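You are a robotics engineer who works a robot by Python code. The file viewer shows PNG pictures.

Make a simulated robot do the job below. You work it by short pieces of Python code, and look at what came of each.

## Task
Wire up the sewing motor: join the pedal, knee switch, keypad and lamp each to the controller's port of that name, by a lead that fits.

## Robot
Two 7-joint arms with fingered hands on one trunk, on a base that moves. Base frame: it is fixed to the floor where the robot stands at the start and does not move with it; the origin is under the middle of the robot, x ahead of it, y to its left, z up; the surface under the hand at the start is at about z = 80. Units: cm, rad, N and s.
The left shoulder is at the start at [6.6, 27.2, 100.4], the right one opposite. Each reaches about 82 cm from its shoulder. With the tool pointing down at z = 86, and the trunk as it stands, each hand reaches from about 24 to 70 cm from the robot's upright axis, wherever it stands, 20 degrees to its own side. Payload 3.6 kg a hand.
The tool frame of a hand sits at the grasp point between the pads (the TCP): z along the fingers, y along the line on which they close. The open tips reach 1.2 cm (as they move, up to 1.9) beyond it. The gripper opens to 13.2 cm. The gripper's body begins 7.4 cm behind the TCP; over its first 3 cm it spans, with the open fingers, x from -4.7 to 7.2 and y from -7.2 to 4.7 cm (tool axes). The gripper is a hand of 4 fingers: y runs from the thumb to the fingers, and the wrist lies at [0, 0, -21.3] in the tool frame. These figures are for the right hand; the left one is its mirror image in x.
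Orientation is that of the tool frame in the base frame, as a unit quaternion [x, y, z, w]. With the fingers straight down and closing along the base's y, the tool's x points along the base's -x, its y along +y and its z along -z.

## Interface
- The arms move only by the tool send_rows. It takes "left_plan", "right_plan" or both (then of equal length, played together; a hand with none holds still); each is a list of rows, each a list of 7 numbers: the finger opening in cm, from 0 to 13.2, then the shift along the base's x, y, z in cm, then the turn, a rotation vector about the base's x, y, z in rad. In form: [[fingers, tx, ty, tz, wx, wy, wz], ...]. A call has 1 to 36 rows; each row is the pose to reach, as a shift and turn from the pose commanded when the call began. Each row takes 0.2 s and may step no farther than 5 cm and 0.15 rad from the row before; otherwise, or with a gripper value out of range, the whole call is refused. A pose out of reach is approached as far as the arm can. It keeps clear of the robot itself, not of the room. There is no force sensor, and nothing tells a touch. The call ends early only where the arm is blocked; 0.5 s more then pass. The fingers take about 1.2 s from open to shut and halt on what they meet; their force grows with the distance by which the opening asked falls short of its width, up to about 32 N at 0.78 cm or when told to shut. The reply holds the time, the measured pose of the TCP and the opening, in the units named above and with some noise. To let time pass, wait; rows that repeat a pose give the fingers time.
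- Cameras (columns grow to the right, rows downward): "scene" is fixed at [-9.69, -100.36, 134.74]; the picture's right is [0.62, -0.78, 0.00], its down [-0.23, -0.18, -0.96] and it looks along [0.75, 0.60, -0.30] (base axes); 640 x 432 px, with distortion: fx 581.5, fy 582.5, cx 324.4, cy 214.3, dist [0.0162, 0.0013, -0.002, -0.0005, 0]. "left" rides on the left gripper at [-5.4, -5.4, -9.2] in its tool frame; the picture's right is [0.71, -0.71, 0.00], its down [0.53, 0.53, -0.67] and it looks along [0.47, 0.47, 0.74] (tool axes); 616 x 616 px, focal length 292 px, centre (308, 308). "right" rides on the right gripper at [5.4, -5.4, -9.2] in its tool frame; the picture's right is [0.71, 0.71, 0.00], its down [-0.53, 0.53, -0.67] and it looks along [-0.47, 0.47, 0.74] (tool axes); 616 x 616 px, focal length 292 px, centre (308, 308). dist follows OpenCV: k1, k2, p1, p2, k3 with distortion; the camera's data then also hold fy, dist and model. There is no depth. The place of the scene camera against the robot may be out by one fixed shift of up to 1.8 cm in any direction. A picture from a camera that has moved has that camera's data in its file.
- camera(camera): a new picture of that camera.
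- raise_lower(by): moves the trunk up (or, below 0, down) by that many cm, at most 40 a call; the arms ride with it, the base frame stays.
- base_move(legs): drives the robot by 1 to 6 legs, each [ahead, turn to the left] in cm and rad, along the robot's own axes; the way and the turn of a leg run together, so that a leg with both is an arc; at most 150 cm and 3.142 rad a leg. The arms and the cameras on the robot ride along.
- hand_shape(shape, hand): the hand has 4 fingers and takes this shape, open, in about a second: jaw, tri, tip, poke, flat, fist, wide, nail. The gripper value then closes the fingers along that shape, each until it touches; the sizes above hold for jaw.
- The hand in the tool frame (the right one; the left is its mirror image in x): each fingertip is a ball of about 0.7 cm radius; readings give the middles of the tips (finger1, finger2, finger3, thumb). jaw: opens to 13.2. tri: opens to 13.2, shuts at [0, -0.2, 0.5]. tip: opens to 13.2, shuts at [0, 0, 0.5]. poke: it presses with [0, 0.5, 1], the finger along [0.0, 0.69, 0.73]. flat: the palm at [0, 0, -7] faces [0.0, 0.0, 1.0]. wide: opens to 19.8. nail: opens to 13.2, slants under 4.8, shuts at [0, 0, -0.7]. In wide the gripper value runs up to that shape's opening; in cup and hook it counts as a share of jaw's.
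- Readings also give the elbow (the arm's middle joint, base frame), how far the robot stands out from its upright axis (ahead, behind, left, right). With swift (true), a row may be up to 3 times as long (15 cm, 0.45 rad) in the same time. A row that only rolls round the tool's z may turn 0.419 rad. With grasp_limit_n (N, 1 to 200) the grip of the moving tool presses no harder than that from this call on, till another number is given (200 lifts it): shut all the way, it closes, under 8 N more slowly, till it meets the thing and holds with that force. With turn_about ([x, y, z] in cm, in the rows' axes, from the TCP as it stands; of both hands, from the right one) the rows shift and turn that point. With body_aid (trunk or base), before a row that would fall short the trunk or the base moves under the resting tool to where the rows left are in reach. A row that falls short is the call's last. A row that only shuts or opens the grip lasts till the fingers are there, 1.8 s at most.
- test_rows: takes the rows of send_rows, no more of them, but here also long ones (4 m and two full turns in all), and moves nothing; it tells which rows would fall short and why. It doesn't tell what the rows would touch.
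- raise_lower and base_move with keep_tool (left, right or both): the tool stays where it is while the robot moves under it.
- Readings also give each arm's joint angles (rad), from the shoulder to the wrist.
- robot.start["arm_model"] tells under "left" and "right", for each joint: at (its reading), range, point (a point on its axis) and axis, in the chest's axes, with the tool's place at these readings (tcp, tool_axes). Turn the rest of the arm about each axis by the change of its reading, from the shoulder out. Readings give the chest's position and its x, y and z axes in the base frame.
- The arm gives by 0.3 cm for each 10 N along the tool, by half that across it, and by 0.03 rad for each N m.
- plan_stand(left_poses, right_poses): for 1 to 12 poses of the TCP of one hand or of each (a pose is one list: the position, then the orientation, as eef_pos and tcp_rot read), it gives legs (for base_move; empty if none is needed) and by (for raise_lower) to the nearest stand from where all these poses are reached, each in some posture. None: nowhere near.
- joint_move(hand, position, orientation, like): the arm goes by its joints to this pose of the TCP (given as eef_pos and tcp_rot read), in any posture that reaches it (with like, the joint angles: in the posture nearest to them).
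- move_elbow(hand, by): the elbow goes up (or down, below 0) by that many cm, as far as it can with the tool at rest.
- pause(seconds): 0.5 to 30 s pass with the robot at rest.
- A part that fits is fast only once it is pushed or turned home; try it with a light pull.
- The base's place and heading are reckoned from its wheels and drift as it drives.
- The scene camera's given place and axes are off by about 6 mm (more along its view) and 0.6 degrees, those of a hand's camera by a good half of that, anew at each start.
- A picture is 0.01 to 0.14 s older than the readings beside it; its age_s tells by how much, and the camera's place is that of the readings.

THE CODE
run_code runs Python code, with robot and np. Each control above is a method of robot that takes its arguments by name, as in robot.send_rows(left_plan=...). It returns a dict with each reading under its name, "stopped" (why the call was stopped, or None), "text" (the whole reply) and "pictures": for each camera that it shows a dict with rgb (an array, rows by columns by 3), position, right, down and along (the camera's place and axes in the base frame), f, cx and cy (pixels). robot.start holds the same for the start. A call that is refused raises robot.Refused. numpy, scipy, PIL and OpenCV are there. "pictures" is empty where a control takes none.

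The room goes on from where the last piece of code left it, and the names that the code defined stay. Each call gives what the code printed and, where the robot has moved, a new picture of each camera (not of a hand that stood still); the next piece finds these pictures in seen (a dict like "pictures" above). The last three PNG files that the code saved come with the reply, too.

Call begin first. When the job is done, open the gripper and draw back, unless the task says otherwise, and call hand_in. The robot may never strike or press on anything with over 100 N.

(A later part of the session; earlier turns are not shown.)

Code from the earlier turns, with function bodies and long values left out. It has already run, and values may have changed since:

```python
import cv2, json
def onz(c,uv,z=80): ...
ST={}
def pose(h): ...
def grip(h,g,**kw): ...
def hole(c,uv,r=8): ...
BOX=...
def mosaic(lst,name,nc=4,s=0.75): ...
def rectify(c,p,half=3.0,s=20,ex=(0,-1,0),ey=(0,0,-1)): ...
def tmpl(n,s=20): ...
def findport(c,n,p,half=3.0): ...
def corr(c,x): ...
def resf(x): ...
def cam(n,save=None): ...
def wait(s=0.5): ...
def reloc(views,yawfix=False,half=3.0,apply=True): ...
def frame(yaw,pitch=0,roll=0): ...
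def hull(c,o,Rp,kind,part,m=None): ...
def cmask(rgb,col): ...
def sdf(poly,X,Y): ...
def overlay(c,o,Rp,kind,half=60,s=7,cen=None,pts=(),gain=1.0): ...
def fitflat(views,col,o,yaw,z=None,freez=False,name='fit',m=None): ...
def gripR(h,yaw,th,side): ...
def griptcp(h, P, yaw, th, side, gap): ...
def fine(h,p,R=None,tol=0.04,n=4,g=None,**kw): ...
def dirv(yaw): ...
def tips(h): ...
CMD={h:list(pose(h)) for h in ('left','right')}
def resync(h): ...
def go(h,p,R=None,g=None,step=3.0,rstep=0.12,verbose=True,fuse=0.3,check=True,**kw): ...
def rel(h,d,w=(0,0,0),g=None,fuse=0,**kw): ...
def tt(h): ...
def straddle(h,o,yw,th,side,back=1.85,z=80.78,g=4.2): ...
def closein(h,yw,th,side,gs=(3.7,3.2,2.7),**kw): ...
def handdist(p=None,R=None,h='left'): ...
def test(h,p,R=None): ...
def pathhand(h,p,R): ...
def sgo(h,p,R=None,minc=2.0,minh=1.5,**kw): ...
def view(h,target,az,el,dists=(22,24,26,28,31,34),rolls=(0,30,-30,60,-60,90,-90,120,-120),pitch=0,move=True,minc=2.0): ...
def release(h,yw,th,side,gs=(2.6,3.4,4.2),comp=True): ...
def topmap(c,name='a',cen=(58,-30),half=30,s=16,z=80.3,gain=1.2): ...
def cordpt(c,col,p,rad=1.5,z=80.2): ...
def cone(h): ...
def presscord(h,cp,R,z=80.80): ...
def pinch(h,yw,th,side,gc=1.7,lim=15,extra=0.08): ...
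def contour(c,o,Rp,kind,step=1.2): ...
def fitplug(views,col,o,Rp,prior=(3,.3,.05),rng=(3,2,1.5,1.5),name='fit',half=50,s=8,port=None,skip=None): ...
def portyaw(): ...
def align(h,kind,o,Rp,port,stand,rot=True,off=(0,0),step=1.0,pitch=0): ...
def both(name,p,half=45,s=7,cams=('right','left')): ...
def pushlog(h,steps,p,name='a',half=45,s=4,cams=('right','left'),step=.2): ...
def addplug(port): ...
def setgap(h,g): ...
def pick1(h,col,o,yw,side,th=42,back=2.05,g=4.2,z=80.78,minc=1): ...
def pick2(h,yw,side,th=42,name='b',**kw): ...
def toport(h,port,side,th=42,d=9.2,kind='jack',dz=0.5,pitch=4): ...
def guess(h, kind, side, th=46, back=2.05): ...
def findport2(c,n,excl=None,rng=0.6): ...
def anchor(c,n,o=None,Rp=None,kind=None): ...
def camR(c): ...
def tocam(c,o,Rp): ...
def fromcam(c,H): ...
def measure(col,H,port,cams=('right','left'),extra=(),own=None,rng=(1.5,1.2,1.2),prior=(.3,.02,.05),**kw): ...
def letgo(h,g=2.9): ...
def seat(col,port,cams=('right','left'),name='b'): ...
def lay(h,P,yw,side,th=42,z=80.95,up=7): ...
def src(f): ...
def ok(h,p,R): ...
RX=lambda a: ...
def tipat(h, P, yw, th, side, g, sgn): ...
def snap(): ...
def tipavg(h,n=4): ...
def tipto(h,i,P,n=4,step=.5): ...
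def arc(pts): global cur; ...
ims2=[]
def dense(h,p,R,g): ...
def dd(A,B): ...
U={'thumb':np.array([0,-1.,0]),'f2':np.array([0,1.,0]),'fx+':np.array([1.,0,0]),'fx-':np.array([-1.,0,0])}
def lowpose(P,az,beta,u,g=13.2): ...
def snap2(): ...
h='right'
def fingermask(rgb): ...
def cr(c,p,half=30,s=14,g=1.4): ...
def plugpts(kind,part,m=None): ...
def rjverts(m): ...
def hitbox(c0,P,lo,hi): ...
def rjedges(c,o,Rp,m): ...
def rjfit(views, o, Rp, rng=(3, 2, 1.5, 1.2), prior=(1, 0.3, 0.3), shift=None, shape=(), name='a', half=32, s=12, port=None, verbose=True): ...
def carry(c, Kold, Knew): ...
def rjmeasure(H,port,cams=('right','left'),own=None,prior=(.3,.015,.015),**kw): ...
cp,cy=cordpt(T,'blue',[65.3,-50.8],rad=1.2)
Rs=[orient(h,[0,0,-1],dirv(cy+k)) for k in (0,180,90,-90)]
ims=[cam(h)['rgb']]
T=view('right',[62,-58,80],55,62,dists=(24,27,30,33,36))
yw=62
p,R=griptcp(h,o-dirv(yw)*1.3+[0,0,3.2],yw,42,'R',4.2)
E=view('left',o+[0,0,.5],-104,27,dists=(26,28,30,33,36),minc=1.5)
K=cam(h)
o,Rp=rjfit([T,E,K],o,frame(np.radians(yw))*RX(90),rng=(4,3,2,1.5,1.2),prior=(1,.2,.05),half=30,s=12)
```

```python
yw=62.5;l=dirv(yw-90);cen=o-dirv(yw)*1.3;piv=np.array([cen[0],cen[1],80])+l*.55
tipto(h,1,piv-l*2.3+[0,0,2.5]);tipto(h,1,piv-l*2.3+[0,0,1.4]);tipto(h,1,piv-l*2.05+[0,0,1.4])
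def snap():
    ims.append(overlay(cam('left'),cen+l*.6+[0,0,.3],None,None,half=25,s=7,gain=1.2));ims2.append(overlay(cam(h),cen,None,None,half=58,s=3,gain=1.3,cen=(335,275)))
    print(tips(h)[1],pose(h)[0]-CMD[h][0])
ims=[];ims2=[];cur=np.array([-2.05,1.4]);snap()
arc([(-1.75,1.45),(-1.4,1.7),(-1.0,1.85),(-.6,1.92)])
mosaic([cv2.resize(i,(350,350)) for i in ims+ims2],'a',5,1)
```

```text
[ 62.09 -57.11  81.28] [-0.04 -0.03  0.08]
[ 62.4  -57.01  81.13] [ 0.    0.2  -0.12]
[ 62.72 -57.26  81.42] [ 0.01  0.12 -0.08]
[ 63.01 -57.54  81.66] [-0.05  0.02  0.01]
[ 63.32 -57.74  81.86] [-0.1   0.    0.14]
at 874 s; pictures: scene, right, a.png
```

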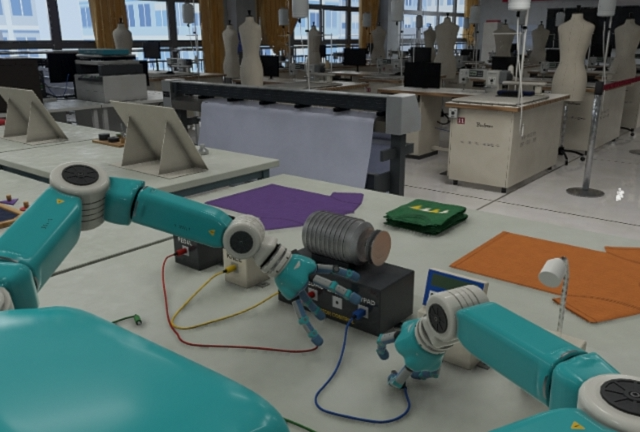

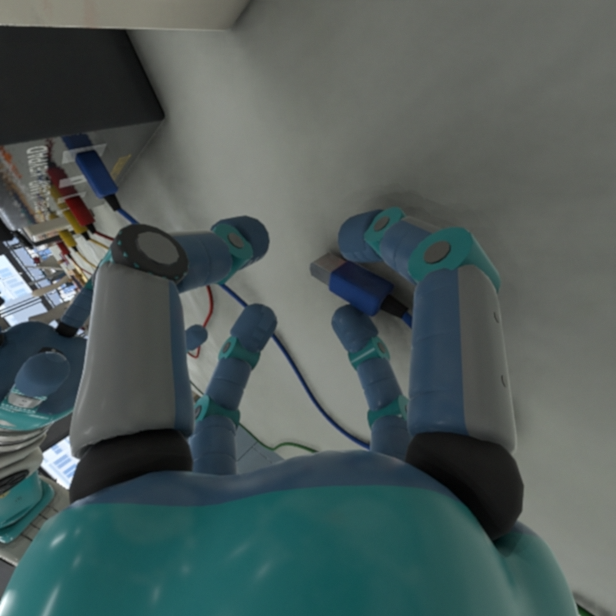

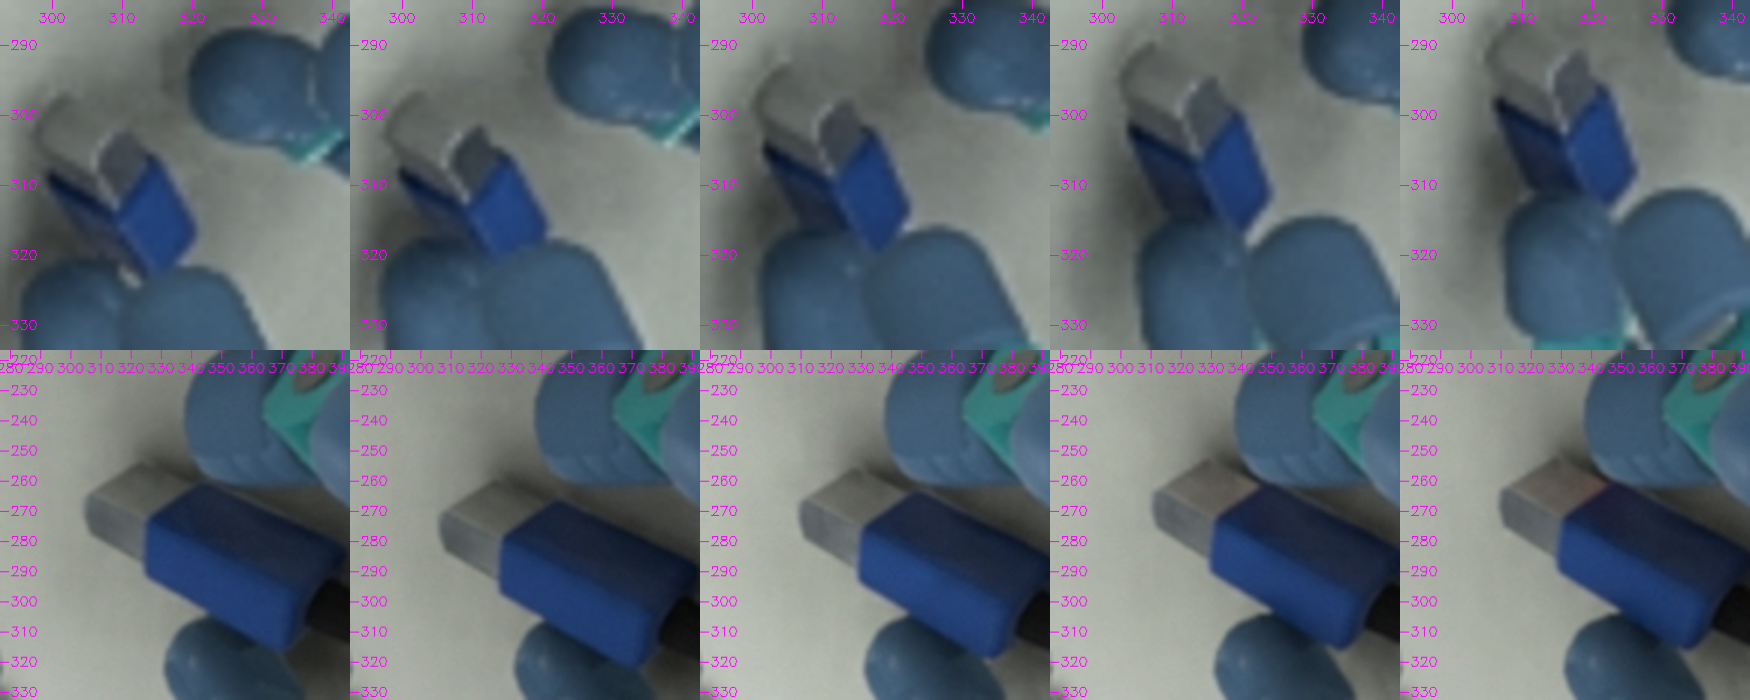

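```python
rel(h,-l*.4+[0,0,.3],step=.3,verbose=False)
K=cam(h);E=cam('left')
o,Rp=rjfit([K,E],o+l*1.0,frame(np.radians(59))*RX(90),rng=(5,4,3,2,1.5,1.2),prior=(1,.2,.05),shift=[0,.2],half=30,s=12)
print(tipavg(h))
```

```text
front [ 65.25 -57.33  81.01] yaw 57.7 pitch -0.7 roll 89.7 rms 0.20 [104, 38] sd [0.03 0.08 0.07] [1.4 0.6 0.6]
shifts [[0.0, 0.0, 0.0], [0.12, -0.11, 0.51]]
[[ 66.68 -59.51  82.08]
 [ 63.17 -57.66  82.04]
 [ 64.61 -55.2   84.68]
 [ 68.09 -56.89  84.64]]
at 875 s; pictures: scene, right, a.png
```

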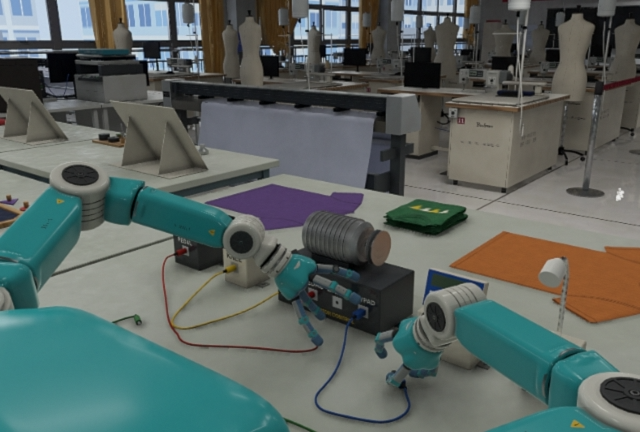

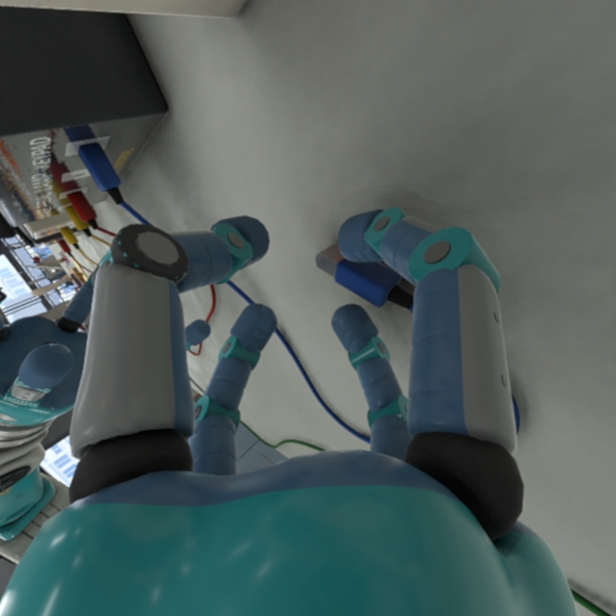

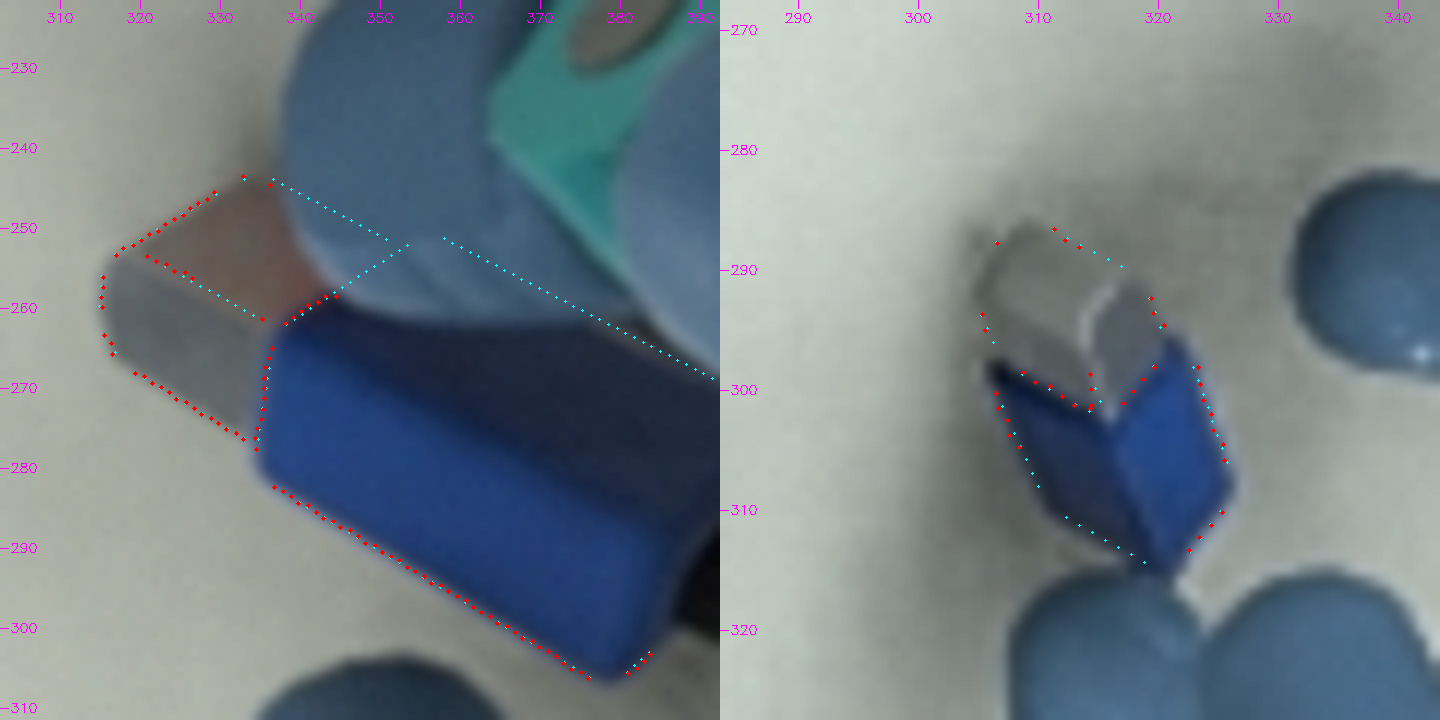

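```python
yw=58;l=dirv(yw-90);o=np.array([65.15,-57.27,80.8]);cen=o-dirv(yw)*1.1;piv=np.array([cen[0],cen[1],80])+l*.55
rel(h,[0,0,.9],step=.5,verbose=False)
tipto(h,1,piv-l*.7+[0,0,2.9])
def snap():
    ims.append(overlay(cam('left'),cen+l*.4+[0,0,.6],None,None,half=25,s=9,gain=1.2));ims2.append(overlay(cam(h),cen,None,None,half=58,s=4,gain=1.3,cen=(335,285)))
    print(tipavg(h,2)[1],pose(h)[0]-CMD[h][0],ST[h+'_fingertips'][1])
ims=[];ims2=[];snap()
for d in (.3,.2,.2):
    rel(h,[0,0,-d],step=.15,verbose=False);snap()
mosaic([cv2.resize(i,(450,450)) for i in ims+ims2],'a',4,1)
```

```text
[ 64.31 -58.22  82.87] [0.01 0.04 0.11] [0.02, 2.87, 0.51]
[ 64.3  -58.3   82.42] [-0.   -0.04 -0.04] [0.02, 2.87, 0.51]
[ 64.25 -58.38  82.24] [-0.05 -0.12 -0.02] [0.02, 2.87, 0.51]
[ 64.48 -58.2   82.3 ] [-0.08  0.05  0.08] [0.03, 2.57, 0.48]
at 879 s; pictures: scene, right, a.png
```

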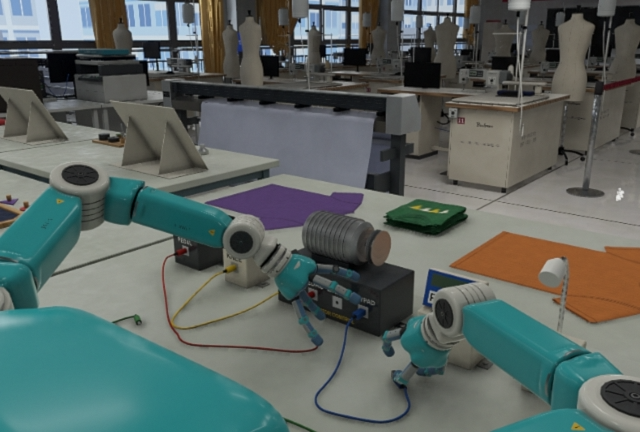

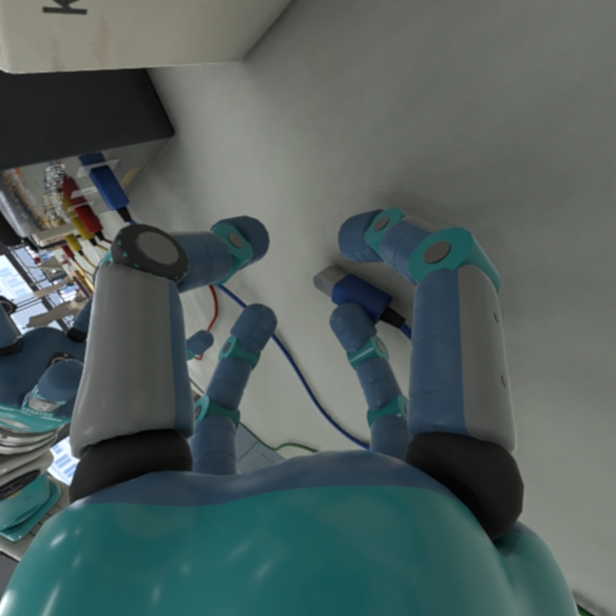

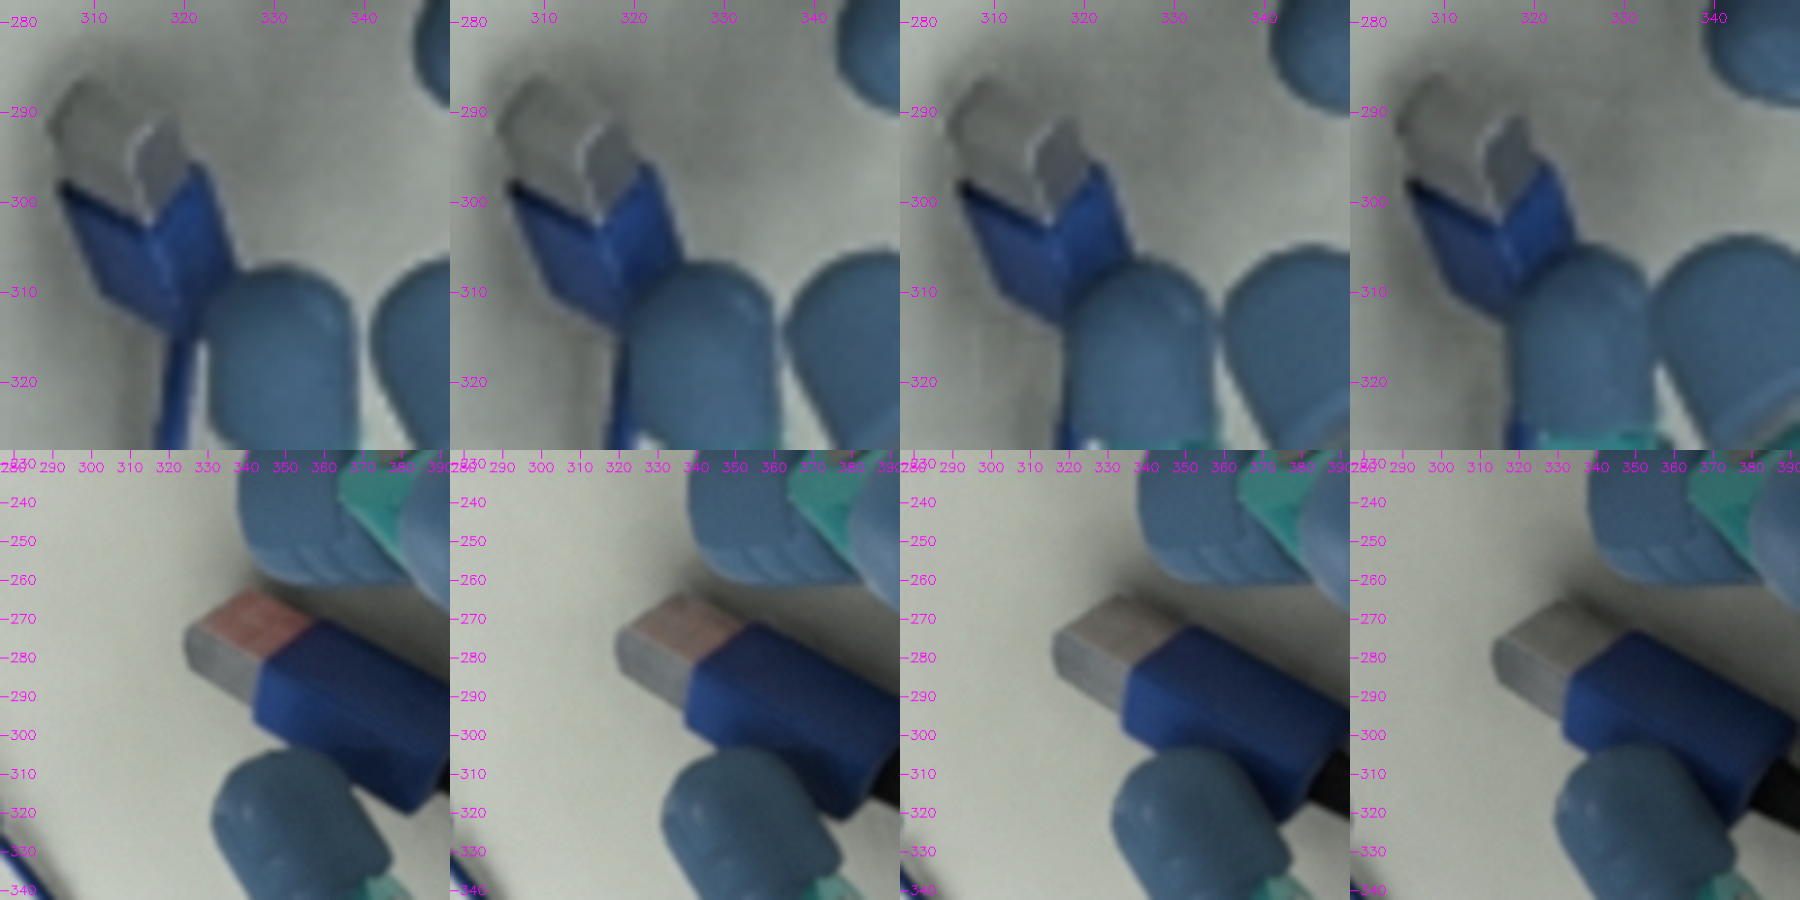

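```python
ims=[];ims2=[];cur=np.array([0,0.])
arc([(.35,.03),(.7,.06),(1.05,.05),(1.4,-.02)])
mosaic([cv2.resize(i,(450,450)) for i in ims+ims2],'a',4,1)
```

```text
[ 64.8  -58.4   82.33] [ 0.02 -0.01  0.11] [-0.01, 2.65, 0.5]
[ 64.91 -58.82  82.36] [ 0.02 -0.12  0.16] [0.03, 2.85, 0.41]
[ 65.22 -58.92  82.34] [ 0.04 -0.04  0.15] [0.03, 2.85, 0.41]
[ 65.62 -58.85  82.16] [-0.01 -0.01  0.12] [-0.06, 2.73, 0.65]
at 883 s; pictures: scene, right, a.png
```

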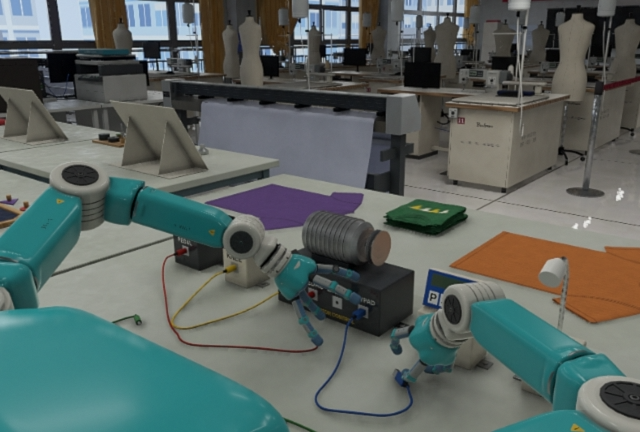

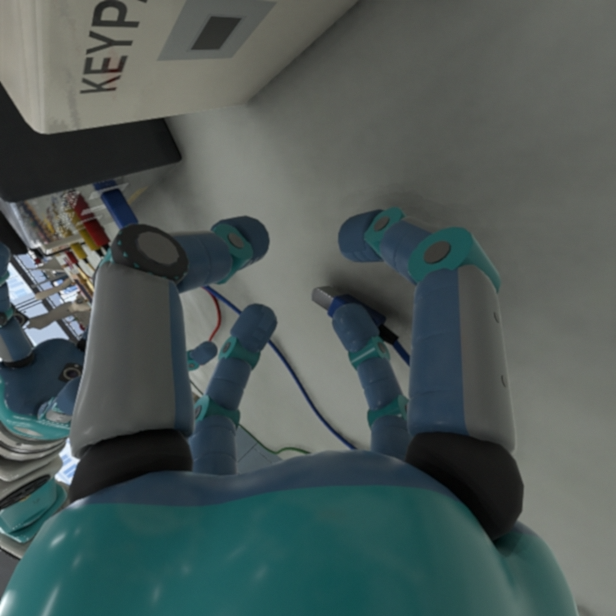

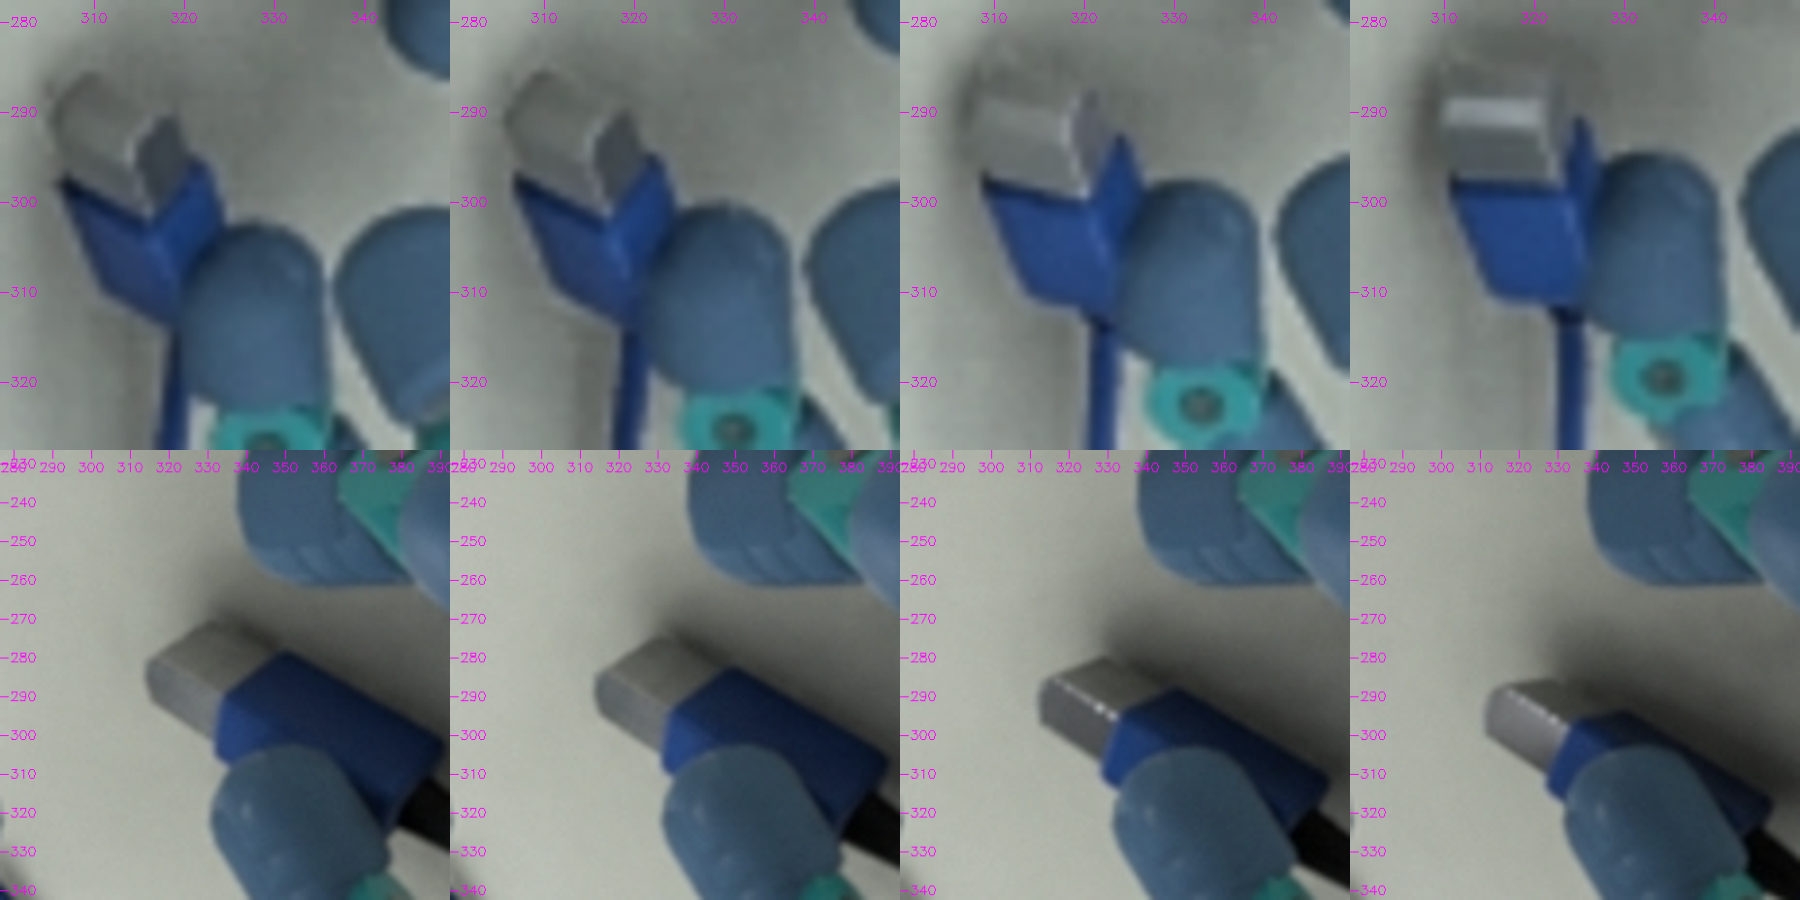

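```python
ims=[];ims2=[]
arc([(1.45,-.17),(1.65,-.27),(1.85,-.38)])
mosaic([cv2.resize(i,(450,450)) for i in ims+ims2],'a',3,1)
```

```text
[ 65.65 -58.95  82.01] [0.03 0.01 0.07] [-0.02, 2.76, 0.53]
[ 65.88 -59.17  81.83] [ 0.09 -0.1  -0.01] [-0.02, 2.76, 0.53]
[ 65.9  -59.22  81.81] [-0.05 -0.08  0.13] [-0.03, 2.79, 0.6]
at 885 s; pictures: scene, right, a.png
```

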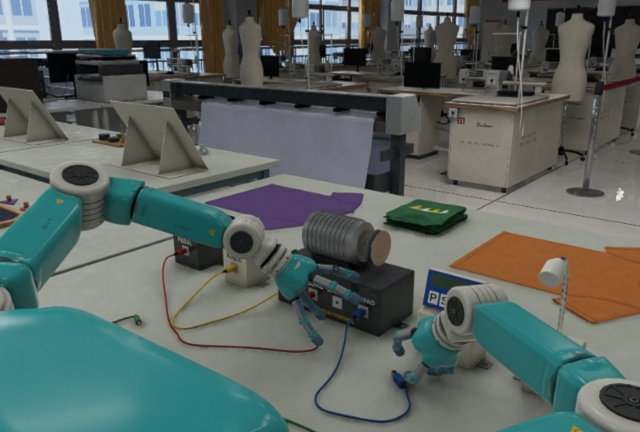

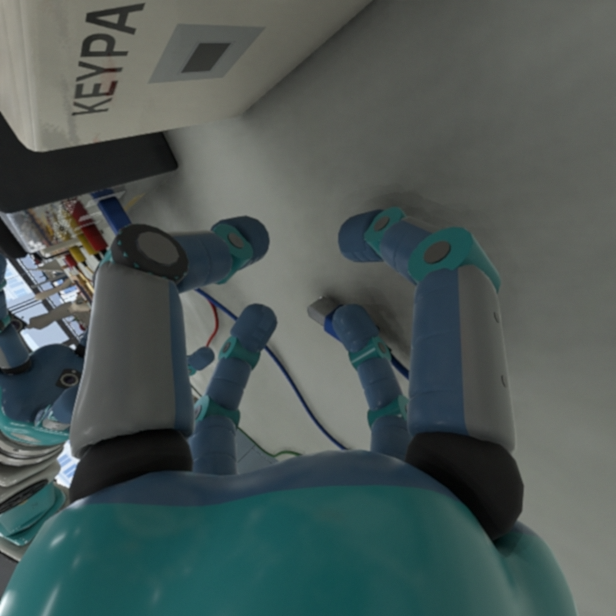

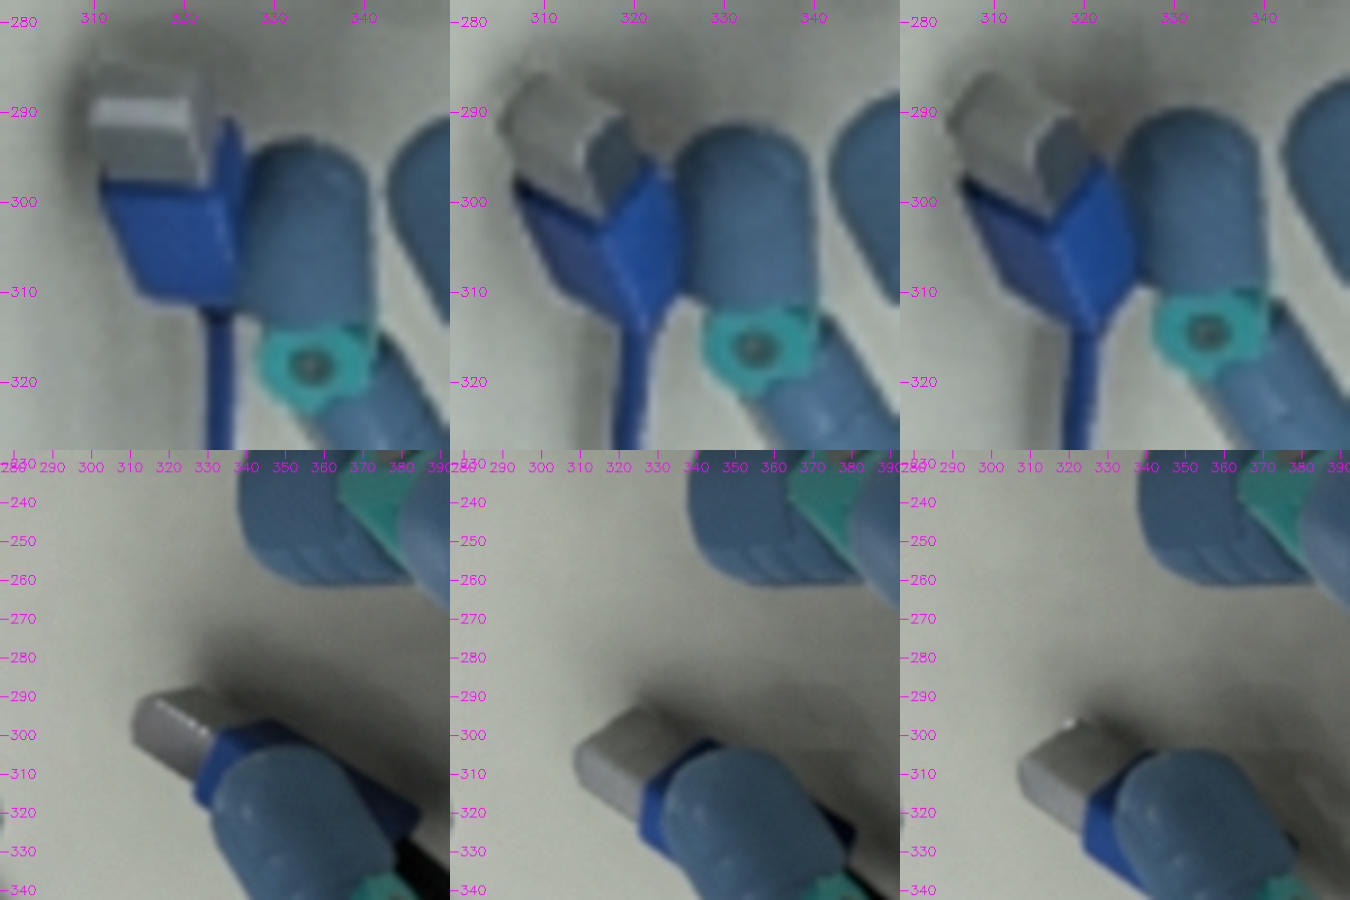

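```python
rel(h,[0,0,2.5],step=.8,verbose=False)
cone(h);grip(h,0,grasp_limit_n=15)
th2=32
p,R=griptcp(h,[cen[0],cen[1],84.5],yw,th2,'R',0)
go(h,p,R,verbose=False)
print(tipavg(h),tt(h))
K=cam(h);E=cam('left')
o,Rp=rjfit([K,E],[65.15,-57.27,80.8],frame(np.radians(58))*RX(90),rng=(4,3,2,1.5,1.2),prior=(.3,.2,.05),shift=[0,.3],half=30,s=12)
# clearance of the left thumb pose at the end of the roll
oe=np.array([o[0],o[1],80.55])+l*1.25;Pt=oe+dirv(yw)*.75;Pt[2]=81.65
Re=[dense(h,*griptcp(h,oe-dirv(yw)*1.5+l*.6+[0,0,1.3],yw,th2,'R',0),0)]+[dense(h,*griptcp(h,oe-dirv(yw)*1.95+[0,0,.3],yw,42,'R',g),g) for g in (4.2,2.5)]
for az in (-122,-108,-95):
    for beta in (3,10):
        p,R=lowpose(Pt,az,beta,U['thumb']);A=dense('left',p,R,13.2)
        bx=min(np.linalg.norm(q[:3]-np.clip(q[:3],lo,hi))-q[3] for q in A for lo,hi in BOX)
        print(az,beta,[float(dd(A,B)[0]) for B in Re],'box %.1f'%bx,'low %.1f'%(A[50:,2]-A[50:,3]).min(),ok('left',p,R)[:25])
```

```text
[ 1.04 -0.05  0.48  0.05  0.96  0.47 -0.99  0.05  0.56 -0.02 -0.87  0.5 ]
right gap 0.0 tips [[0.68, 0.07, 0.61], [-0.02, 0.64, 0.59], [-0.69, 0.01, 0.63], [0.0, -0.55, 0.66]] None
[[ 64.86 -58.63  84.65]
 [ 64.28 -58.12  84.54]
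 [ 64.56 -57.49  85.07]
 [ 65.29 -57.93  84.94]] [ 0.6   0.04  0.47  0.03  0.55  0.63 -0.64  0.01  0.54  0.   -0.55  0.66]
front [ 65.24 -57.26  80.81] yaw 57.9 pitch 0.6 roll 90.6 rms 0.24 [99, 43] sd [0.02 0.07 0.08] [1.2 0.4 0.8]
shifts [[0.0, 0.0, 0.0], [0.04, -0.25, 0.19]]
-122 3 [0.17, 1.11, 0.4] box -5.5 low 81.1 left hand would fall shor
-122 10 [0.17, 1.05, 0.4] box -5.5 low 82.3 left hand would fall shor
-108 3 [0.17, 0.9, 0.4] box -2.8 low 81.1 every row is in reach | l
-108 10 [0.17, 0.79, 0.4] box -1.3 low 82.3 every row is in reach | l
-95 3 [0.17, 0.65, 0.37] box 0.5 low 81.1 every row is in reach | l
-95 10 [0.17, 0.53, 0.33] box 1.1 low 82.3 every row is in reach | l
at 892 s; pictures: scene, right, a.png
```

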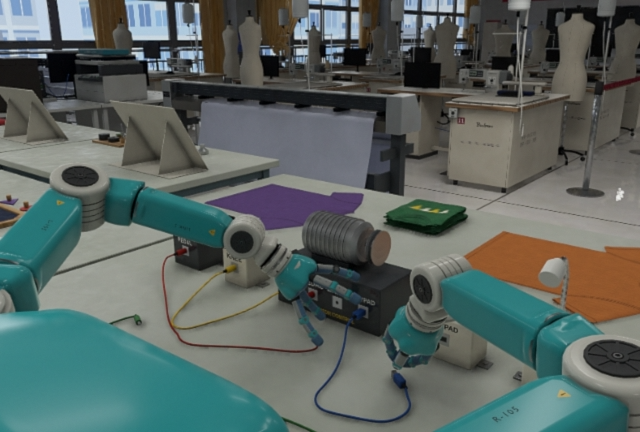

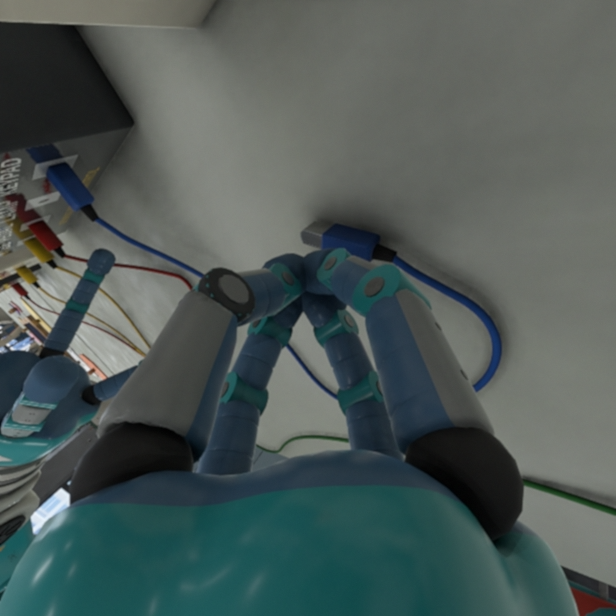

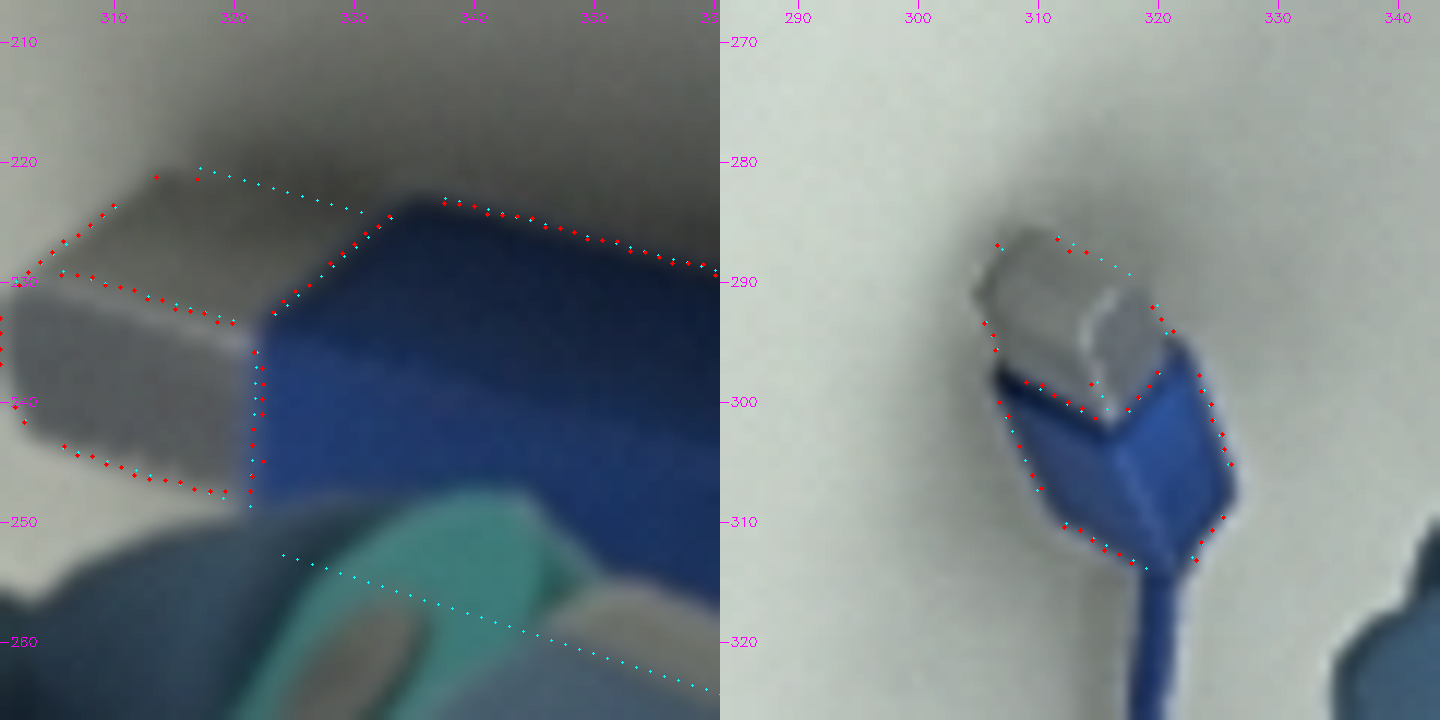

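```python
rel(h,[0,0,2],verbose=False)
o=np.array([65.2,-57.26,80.74]);yw=58
setgap(h,4.2)
p,R=griptcp(h,o-dirv(yw)*1.7+[0,0,5],yw,42,'R',4.2);go(h,p,R,verbose=False)
straddle(h,o,yw,42,'R',back=1.7,z=80.82,g=4.2)
pinch(h,yw,42,'R',gc=1.8,extra=0.0)
ims=[cam(h)['rgb']]
rel(h,[0,0,1.2],step=.6,verbose=False);ims.append(cam(h)['rgb'])
mosaic(ims,'a',2,1)
```

```text
right at [ 65.09 -57.64  82.56] err [0.2  0.12 0.07] rot err 0.003 gap 4.23 j [ 1.51  0.95 -1.27  1.78  1.45 -0.79 -2.15]
[ 66.16 -59.66  80.9   62.73 -57.46  80.81  64.41 -55.16  83.41  67.62 -57.18  83.46]
pre [ 2.14 -0.01  0.53  0.01  2.12  0.52 -2.23  0.05  0.5   0.   -2.27  0.55] [80.72 80.72 82.78 82.79]
shut [ 1.54  0.02  0.5  -0.03  1.34  0.44 -0.76  0.03  0.44  0.07 -0.61  0.32] [80.95 81.11 82.08 82.08] 1.05
at 904 s; pictures: scene, right, a.png
```

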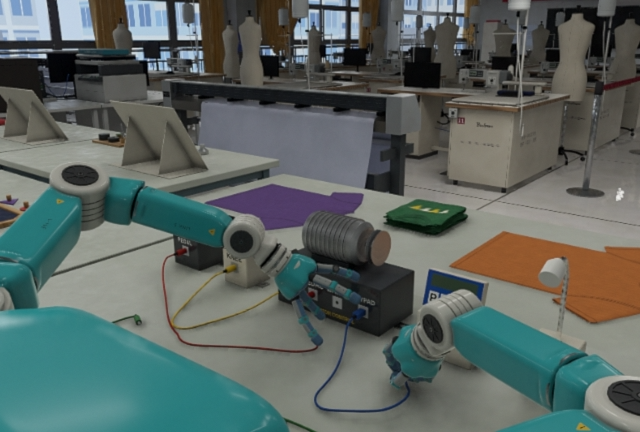

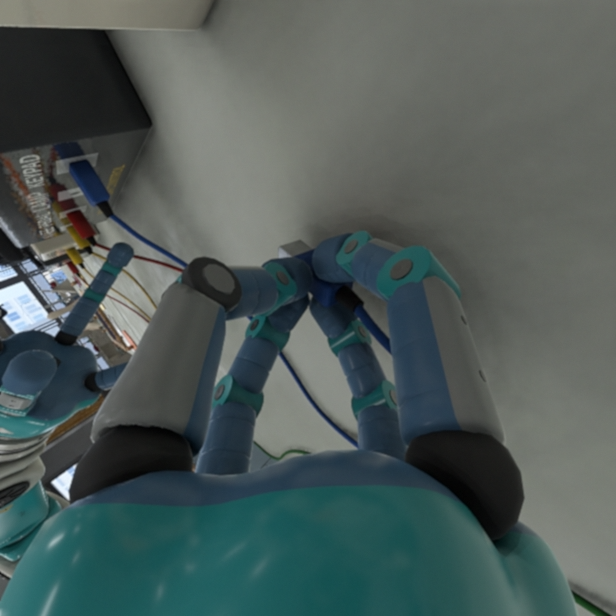

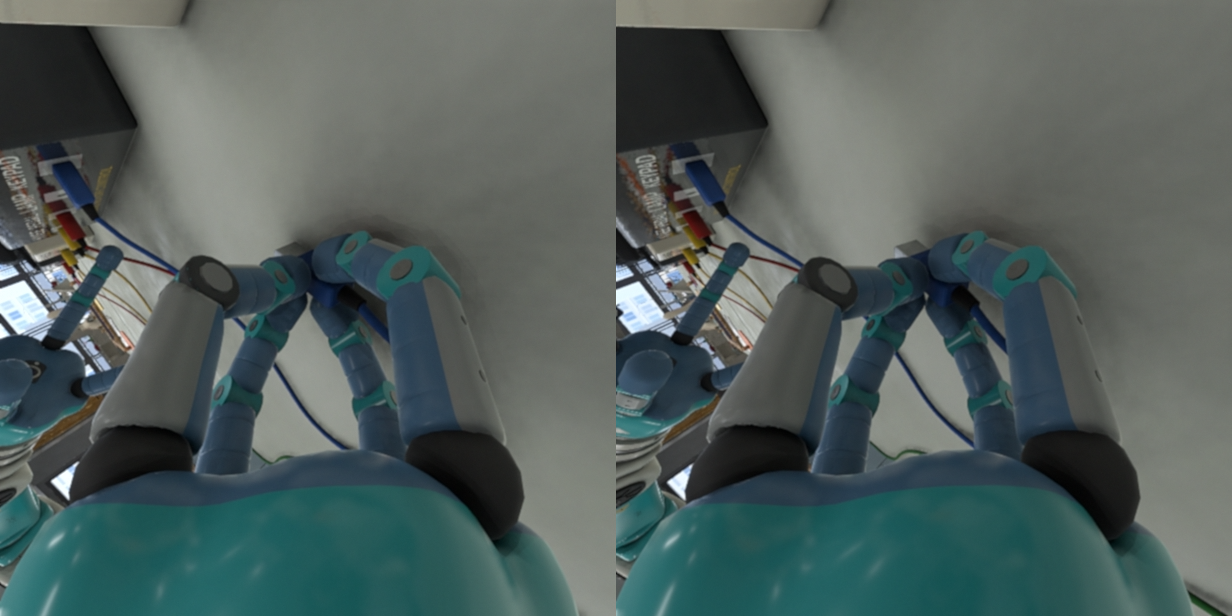

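```python
z0=CMD[h][0][2]-1.2
p,R=griptcp(h,[59.3,-58.5,82],84,42,'R',1.6);p[2]=z0+1.2
print(sgo(h,p,R,step=1,rstep=.06,minc=-.5))
rel(h,[0,0,-1.1],step=.4,verbose=False)
release(h,84,42,'R')
K=cam(h)
rel(h,[0,0,3.5],step=.8,verbose=False)
E=view('left',[59.6,-57,81],-98,25,dists=(24,26,28,30,33,36),minc=1.5)
o,Rp=rjfit([K,E],[59.5,-56.9,80.74],frame(np.radians(80))*RX(90),rng=(5,4,3,2,1.5,1.2),prior=(.5,.2,.05),shift=[0,.3],half=36,s=12)
```

```text
right at [ 59.49 -57.84  83.21] err [0.15 0.23 0.09] rot err 0.005 gap 1.0 j [ 1.45  0.99 -1.16  1.78  1.87 -0.9  -2.83]
True
[ 2.75  0.02  0.59 -0.08  2.82  0.54 -2.79 -0.01  0.52 -0.01 -2.63  0.46]
view 28 0 [ 61.65 -42.42  87.4 ]
front [ 59.81 -56.86  80.69] yaw 84.2 pitch -10.3 roll 51.8 rms 0.32 [43, 22] sd [0.18 0.22 0.19] [2.  1.4 0.6]
shifts [[0.0, 0.0, 0.0], [-0.14, -0.02, 0.35]]
at 914 s; pictures: scene, right, left, a.png
```

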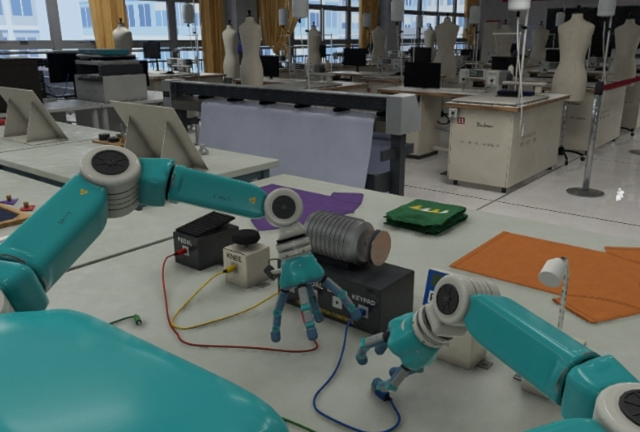

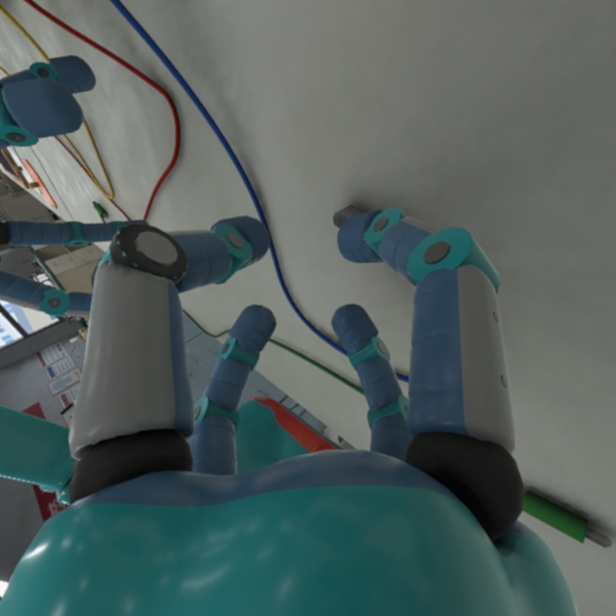

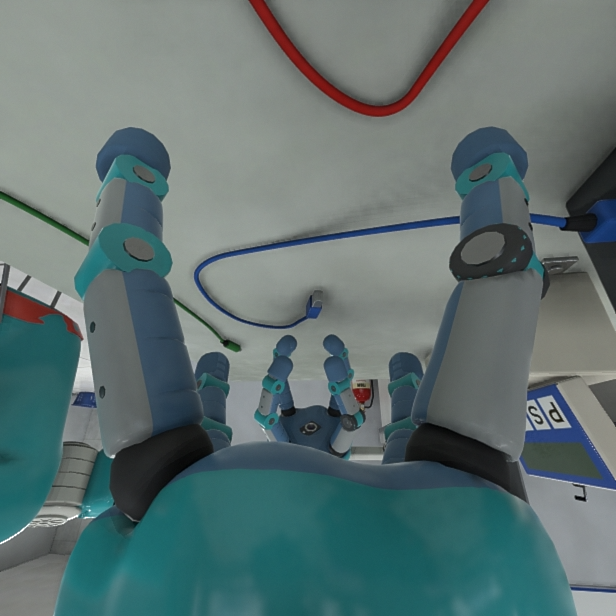

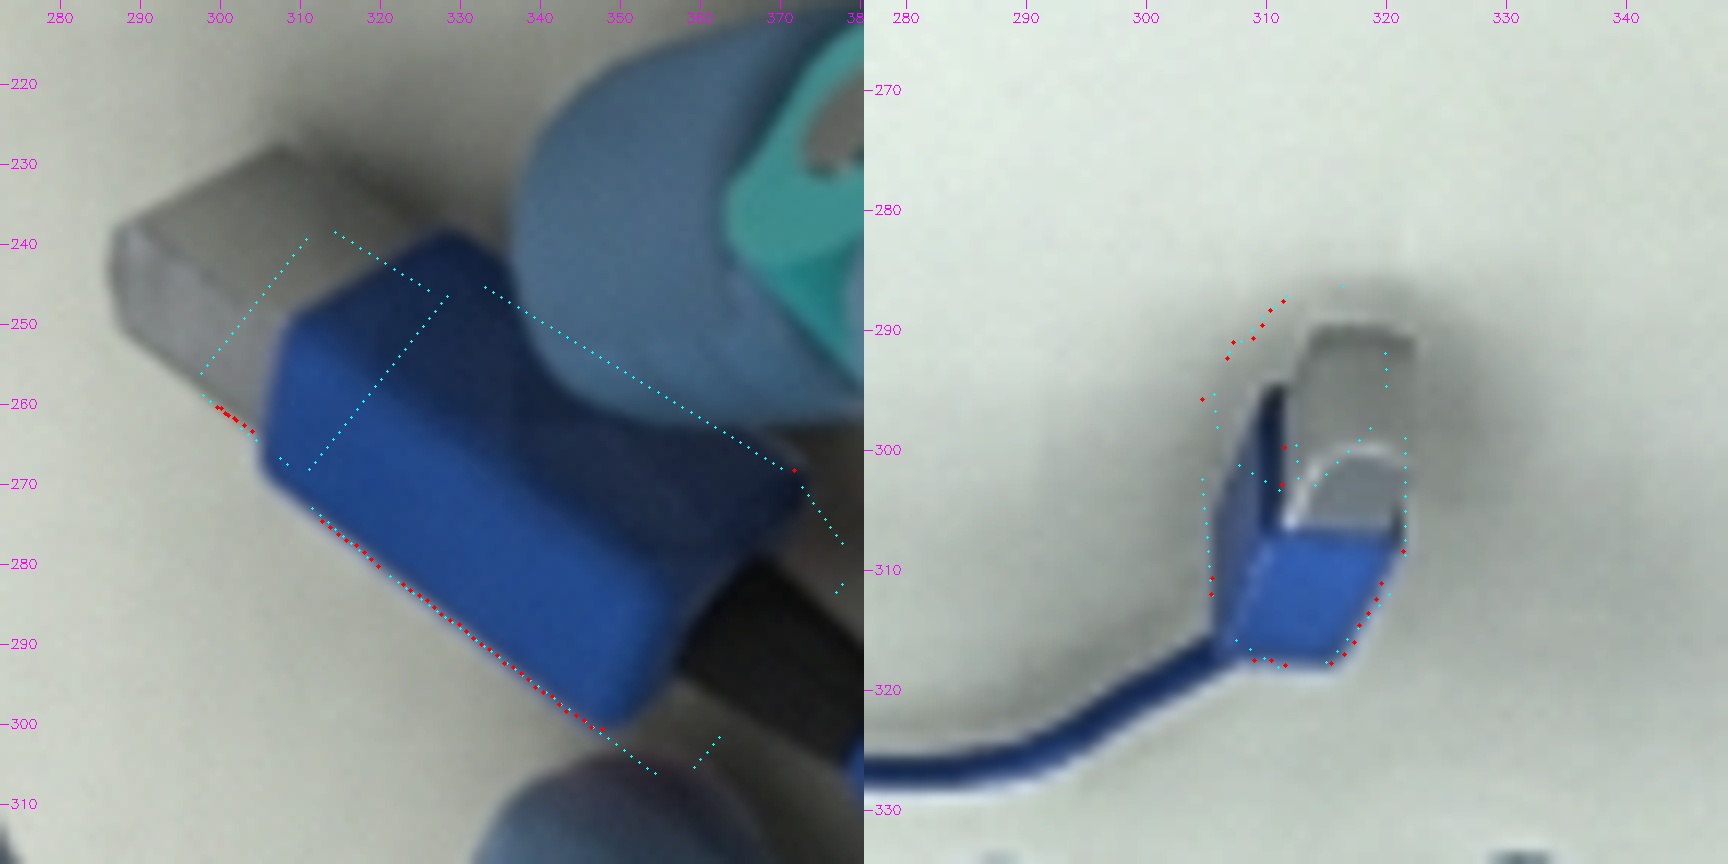

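```python
q=onz(K,(307,258),81.45);print(q,onz(E,(315,306.5),81.45))
o,Rp=rjfit([K,E],q-[0,0,.72],frame(np.radians(73))*RX(90),rng=(4,3,2,1.5,1.2),prior=(.3,.2,.03),shift=[0,.3],half=36,s=12)
yw=Rp.as_euler('ZYX',degrees=True)[0]
cone(h);grip(h,0,grasp_limit_n=15)
l=dirv(yw-90);cen=o-dirv(yw)*1.35
p,R=griptcp(h,[cen[0],cen[1],83.5]-l*.5,yw,th2,'R',0)
go(h,p,R)
print(tipavg(h),tt(h))
```

```text
[ 60.27 -56.55  81.45] [ 60.19 -56.34  81.45]
front [ 60.25 -56.53  80.82] yaw 71.6 pitch -0.0 roll 90.1 rms 0.21 [119, 36] sd [0.04 0.06 0.06] [0.9 0.5 0.5]
shifts [[0.0, 0.0, 0.0], [0.0, -0.05, -0.01]]
[ 0.87 -0.05  0.59  0.06  1.01  0.51 -0.98 -0.01  0.47  0.03 -0.97  0.58]
right gap 0.0 tips [[0.66, 0.02, 0.46], [0.05, 0.57, 0.64], [-0.7, -0.02, 0.54], [0.01, -0.56, 0.62]] None
right at [ 59.53 -57.52  84.12] err [ 0.14  0.01 -0.05] rot err 0.005 gap 0.0 j [ 1.63  0.97 -1.29  1.83  1.7  -0.97 -2.38]
[[ 59.91 -57.82  83.47]
 [ 59.17 -57.43  83.34]
 [ 59.34 -56.79  83.93]
 [ 60.12 -57.02  83.8 ]] [ 0.66  0.02  0.46  0.05  0.57  0.64 -0.6  -0.01  0.5   0.01 -0.56  0.62]
at 922 s; pictures: scene, right, a.png
```

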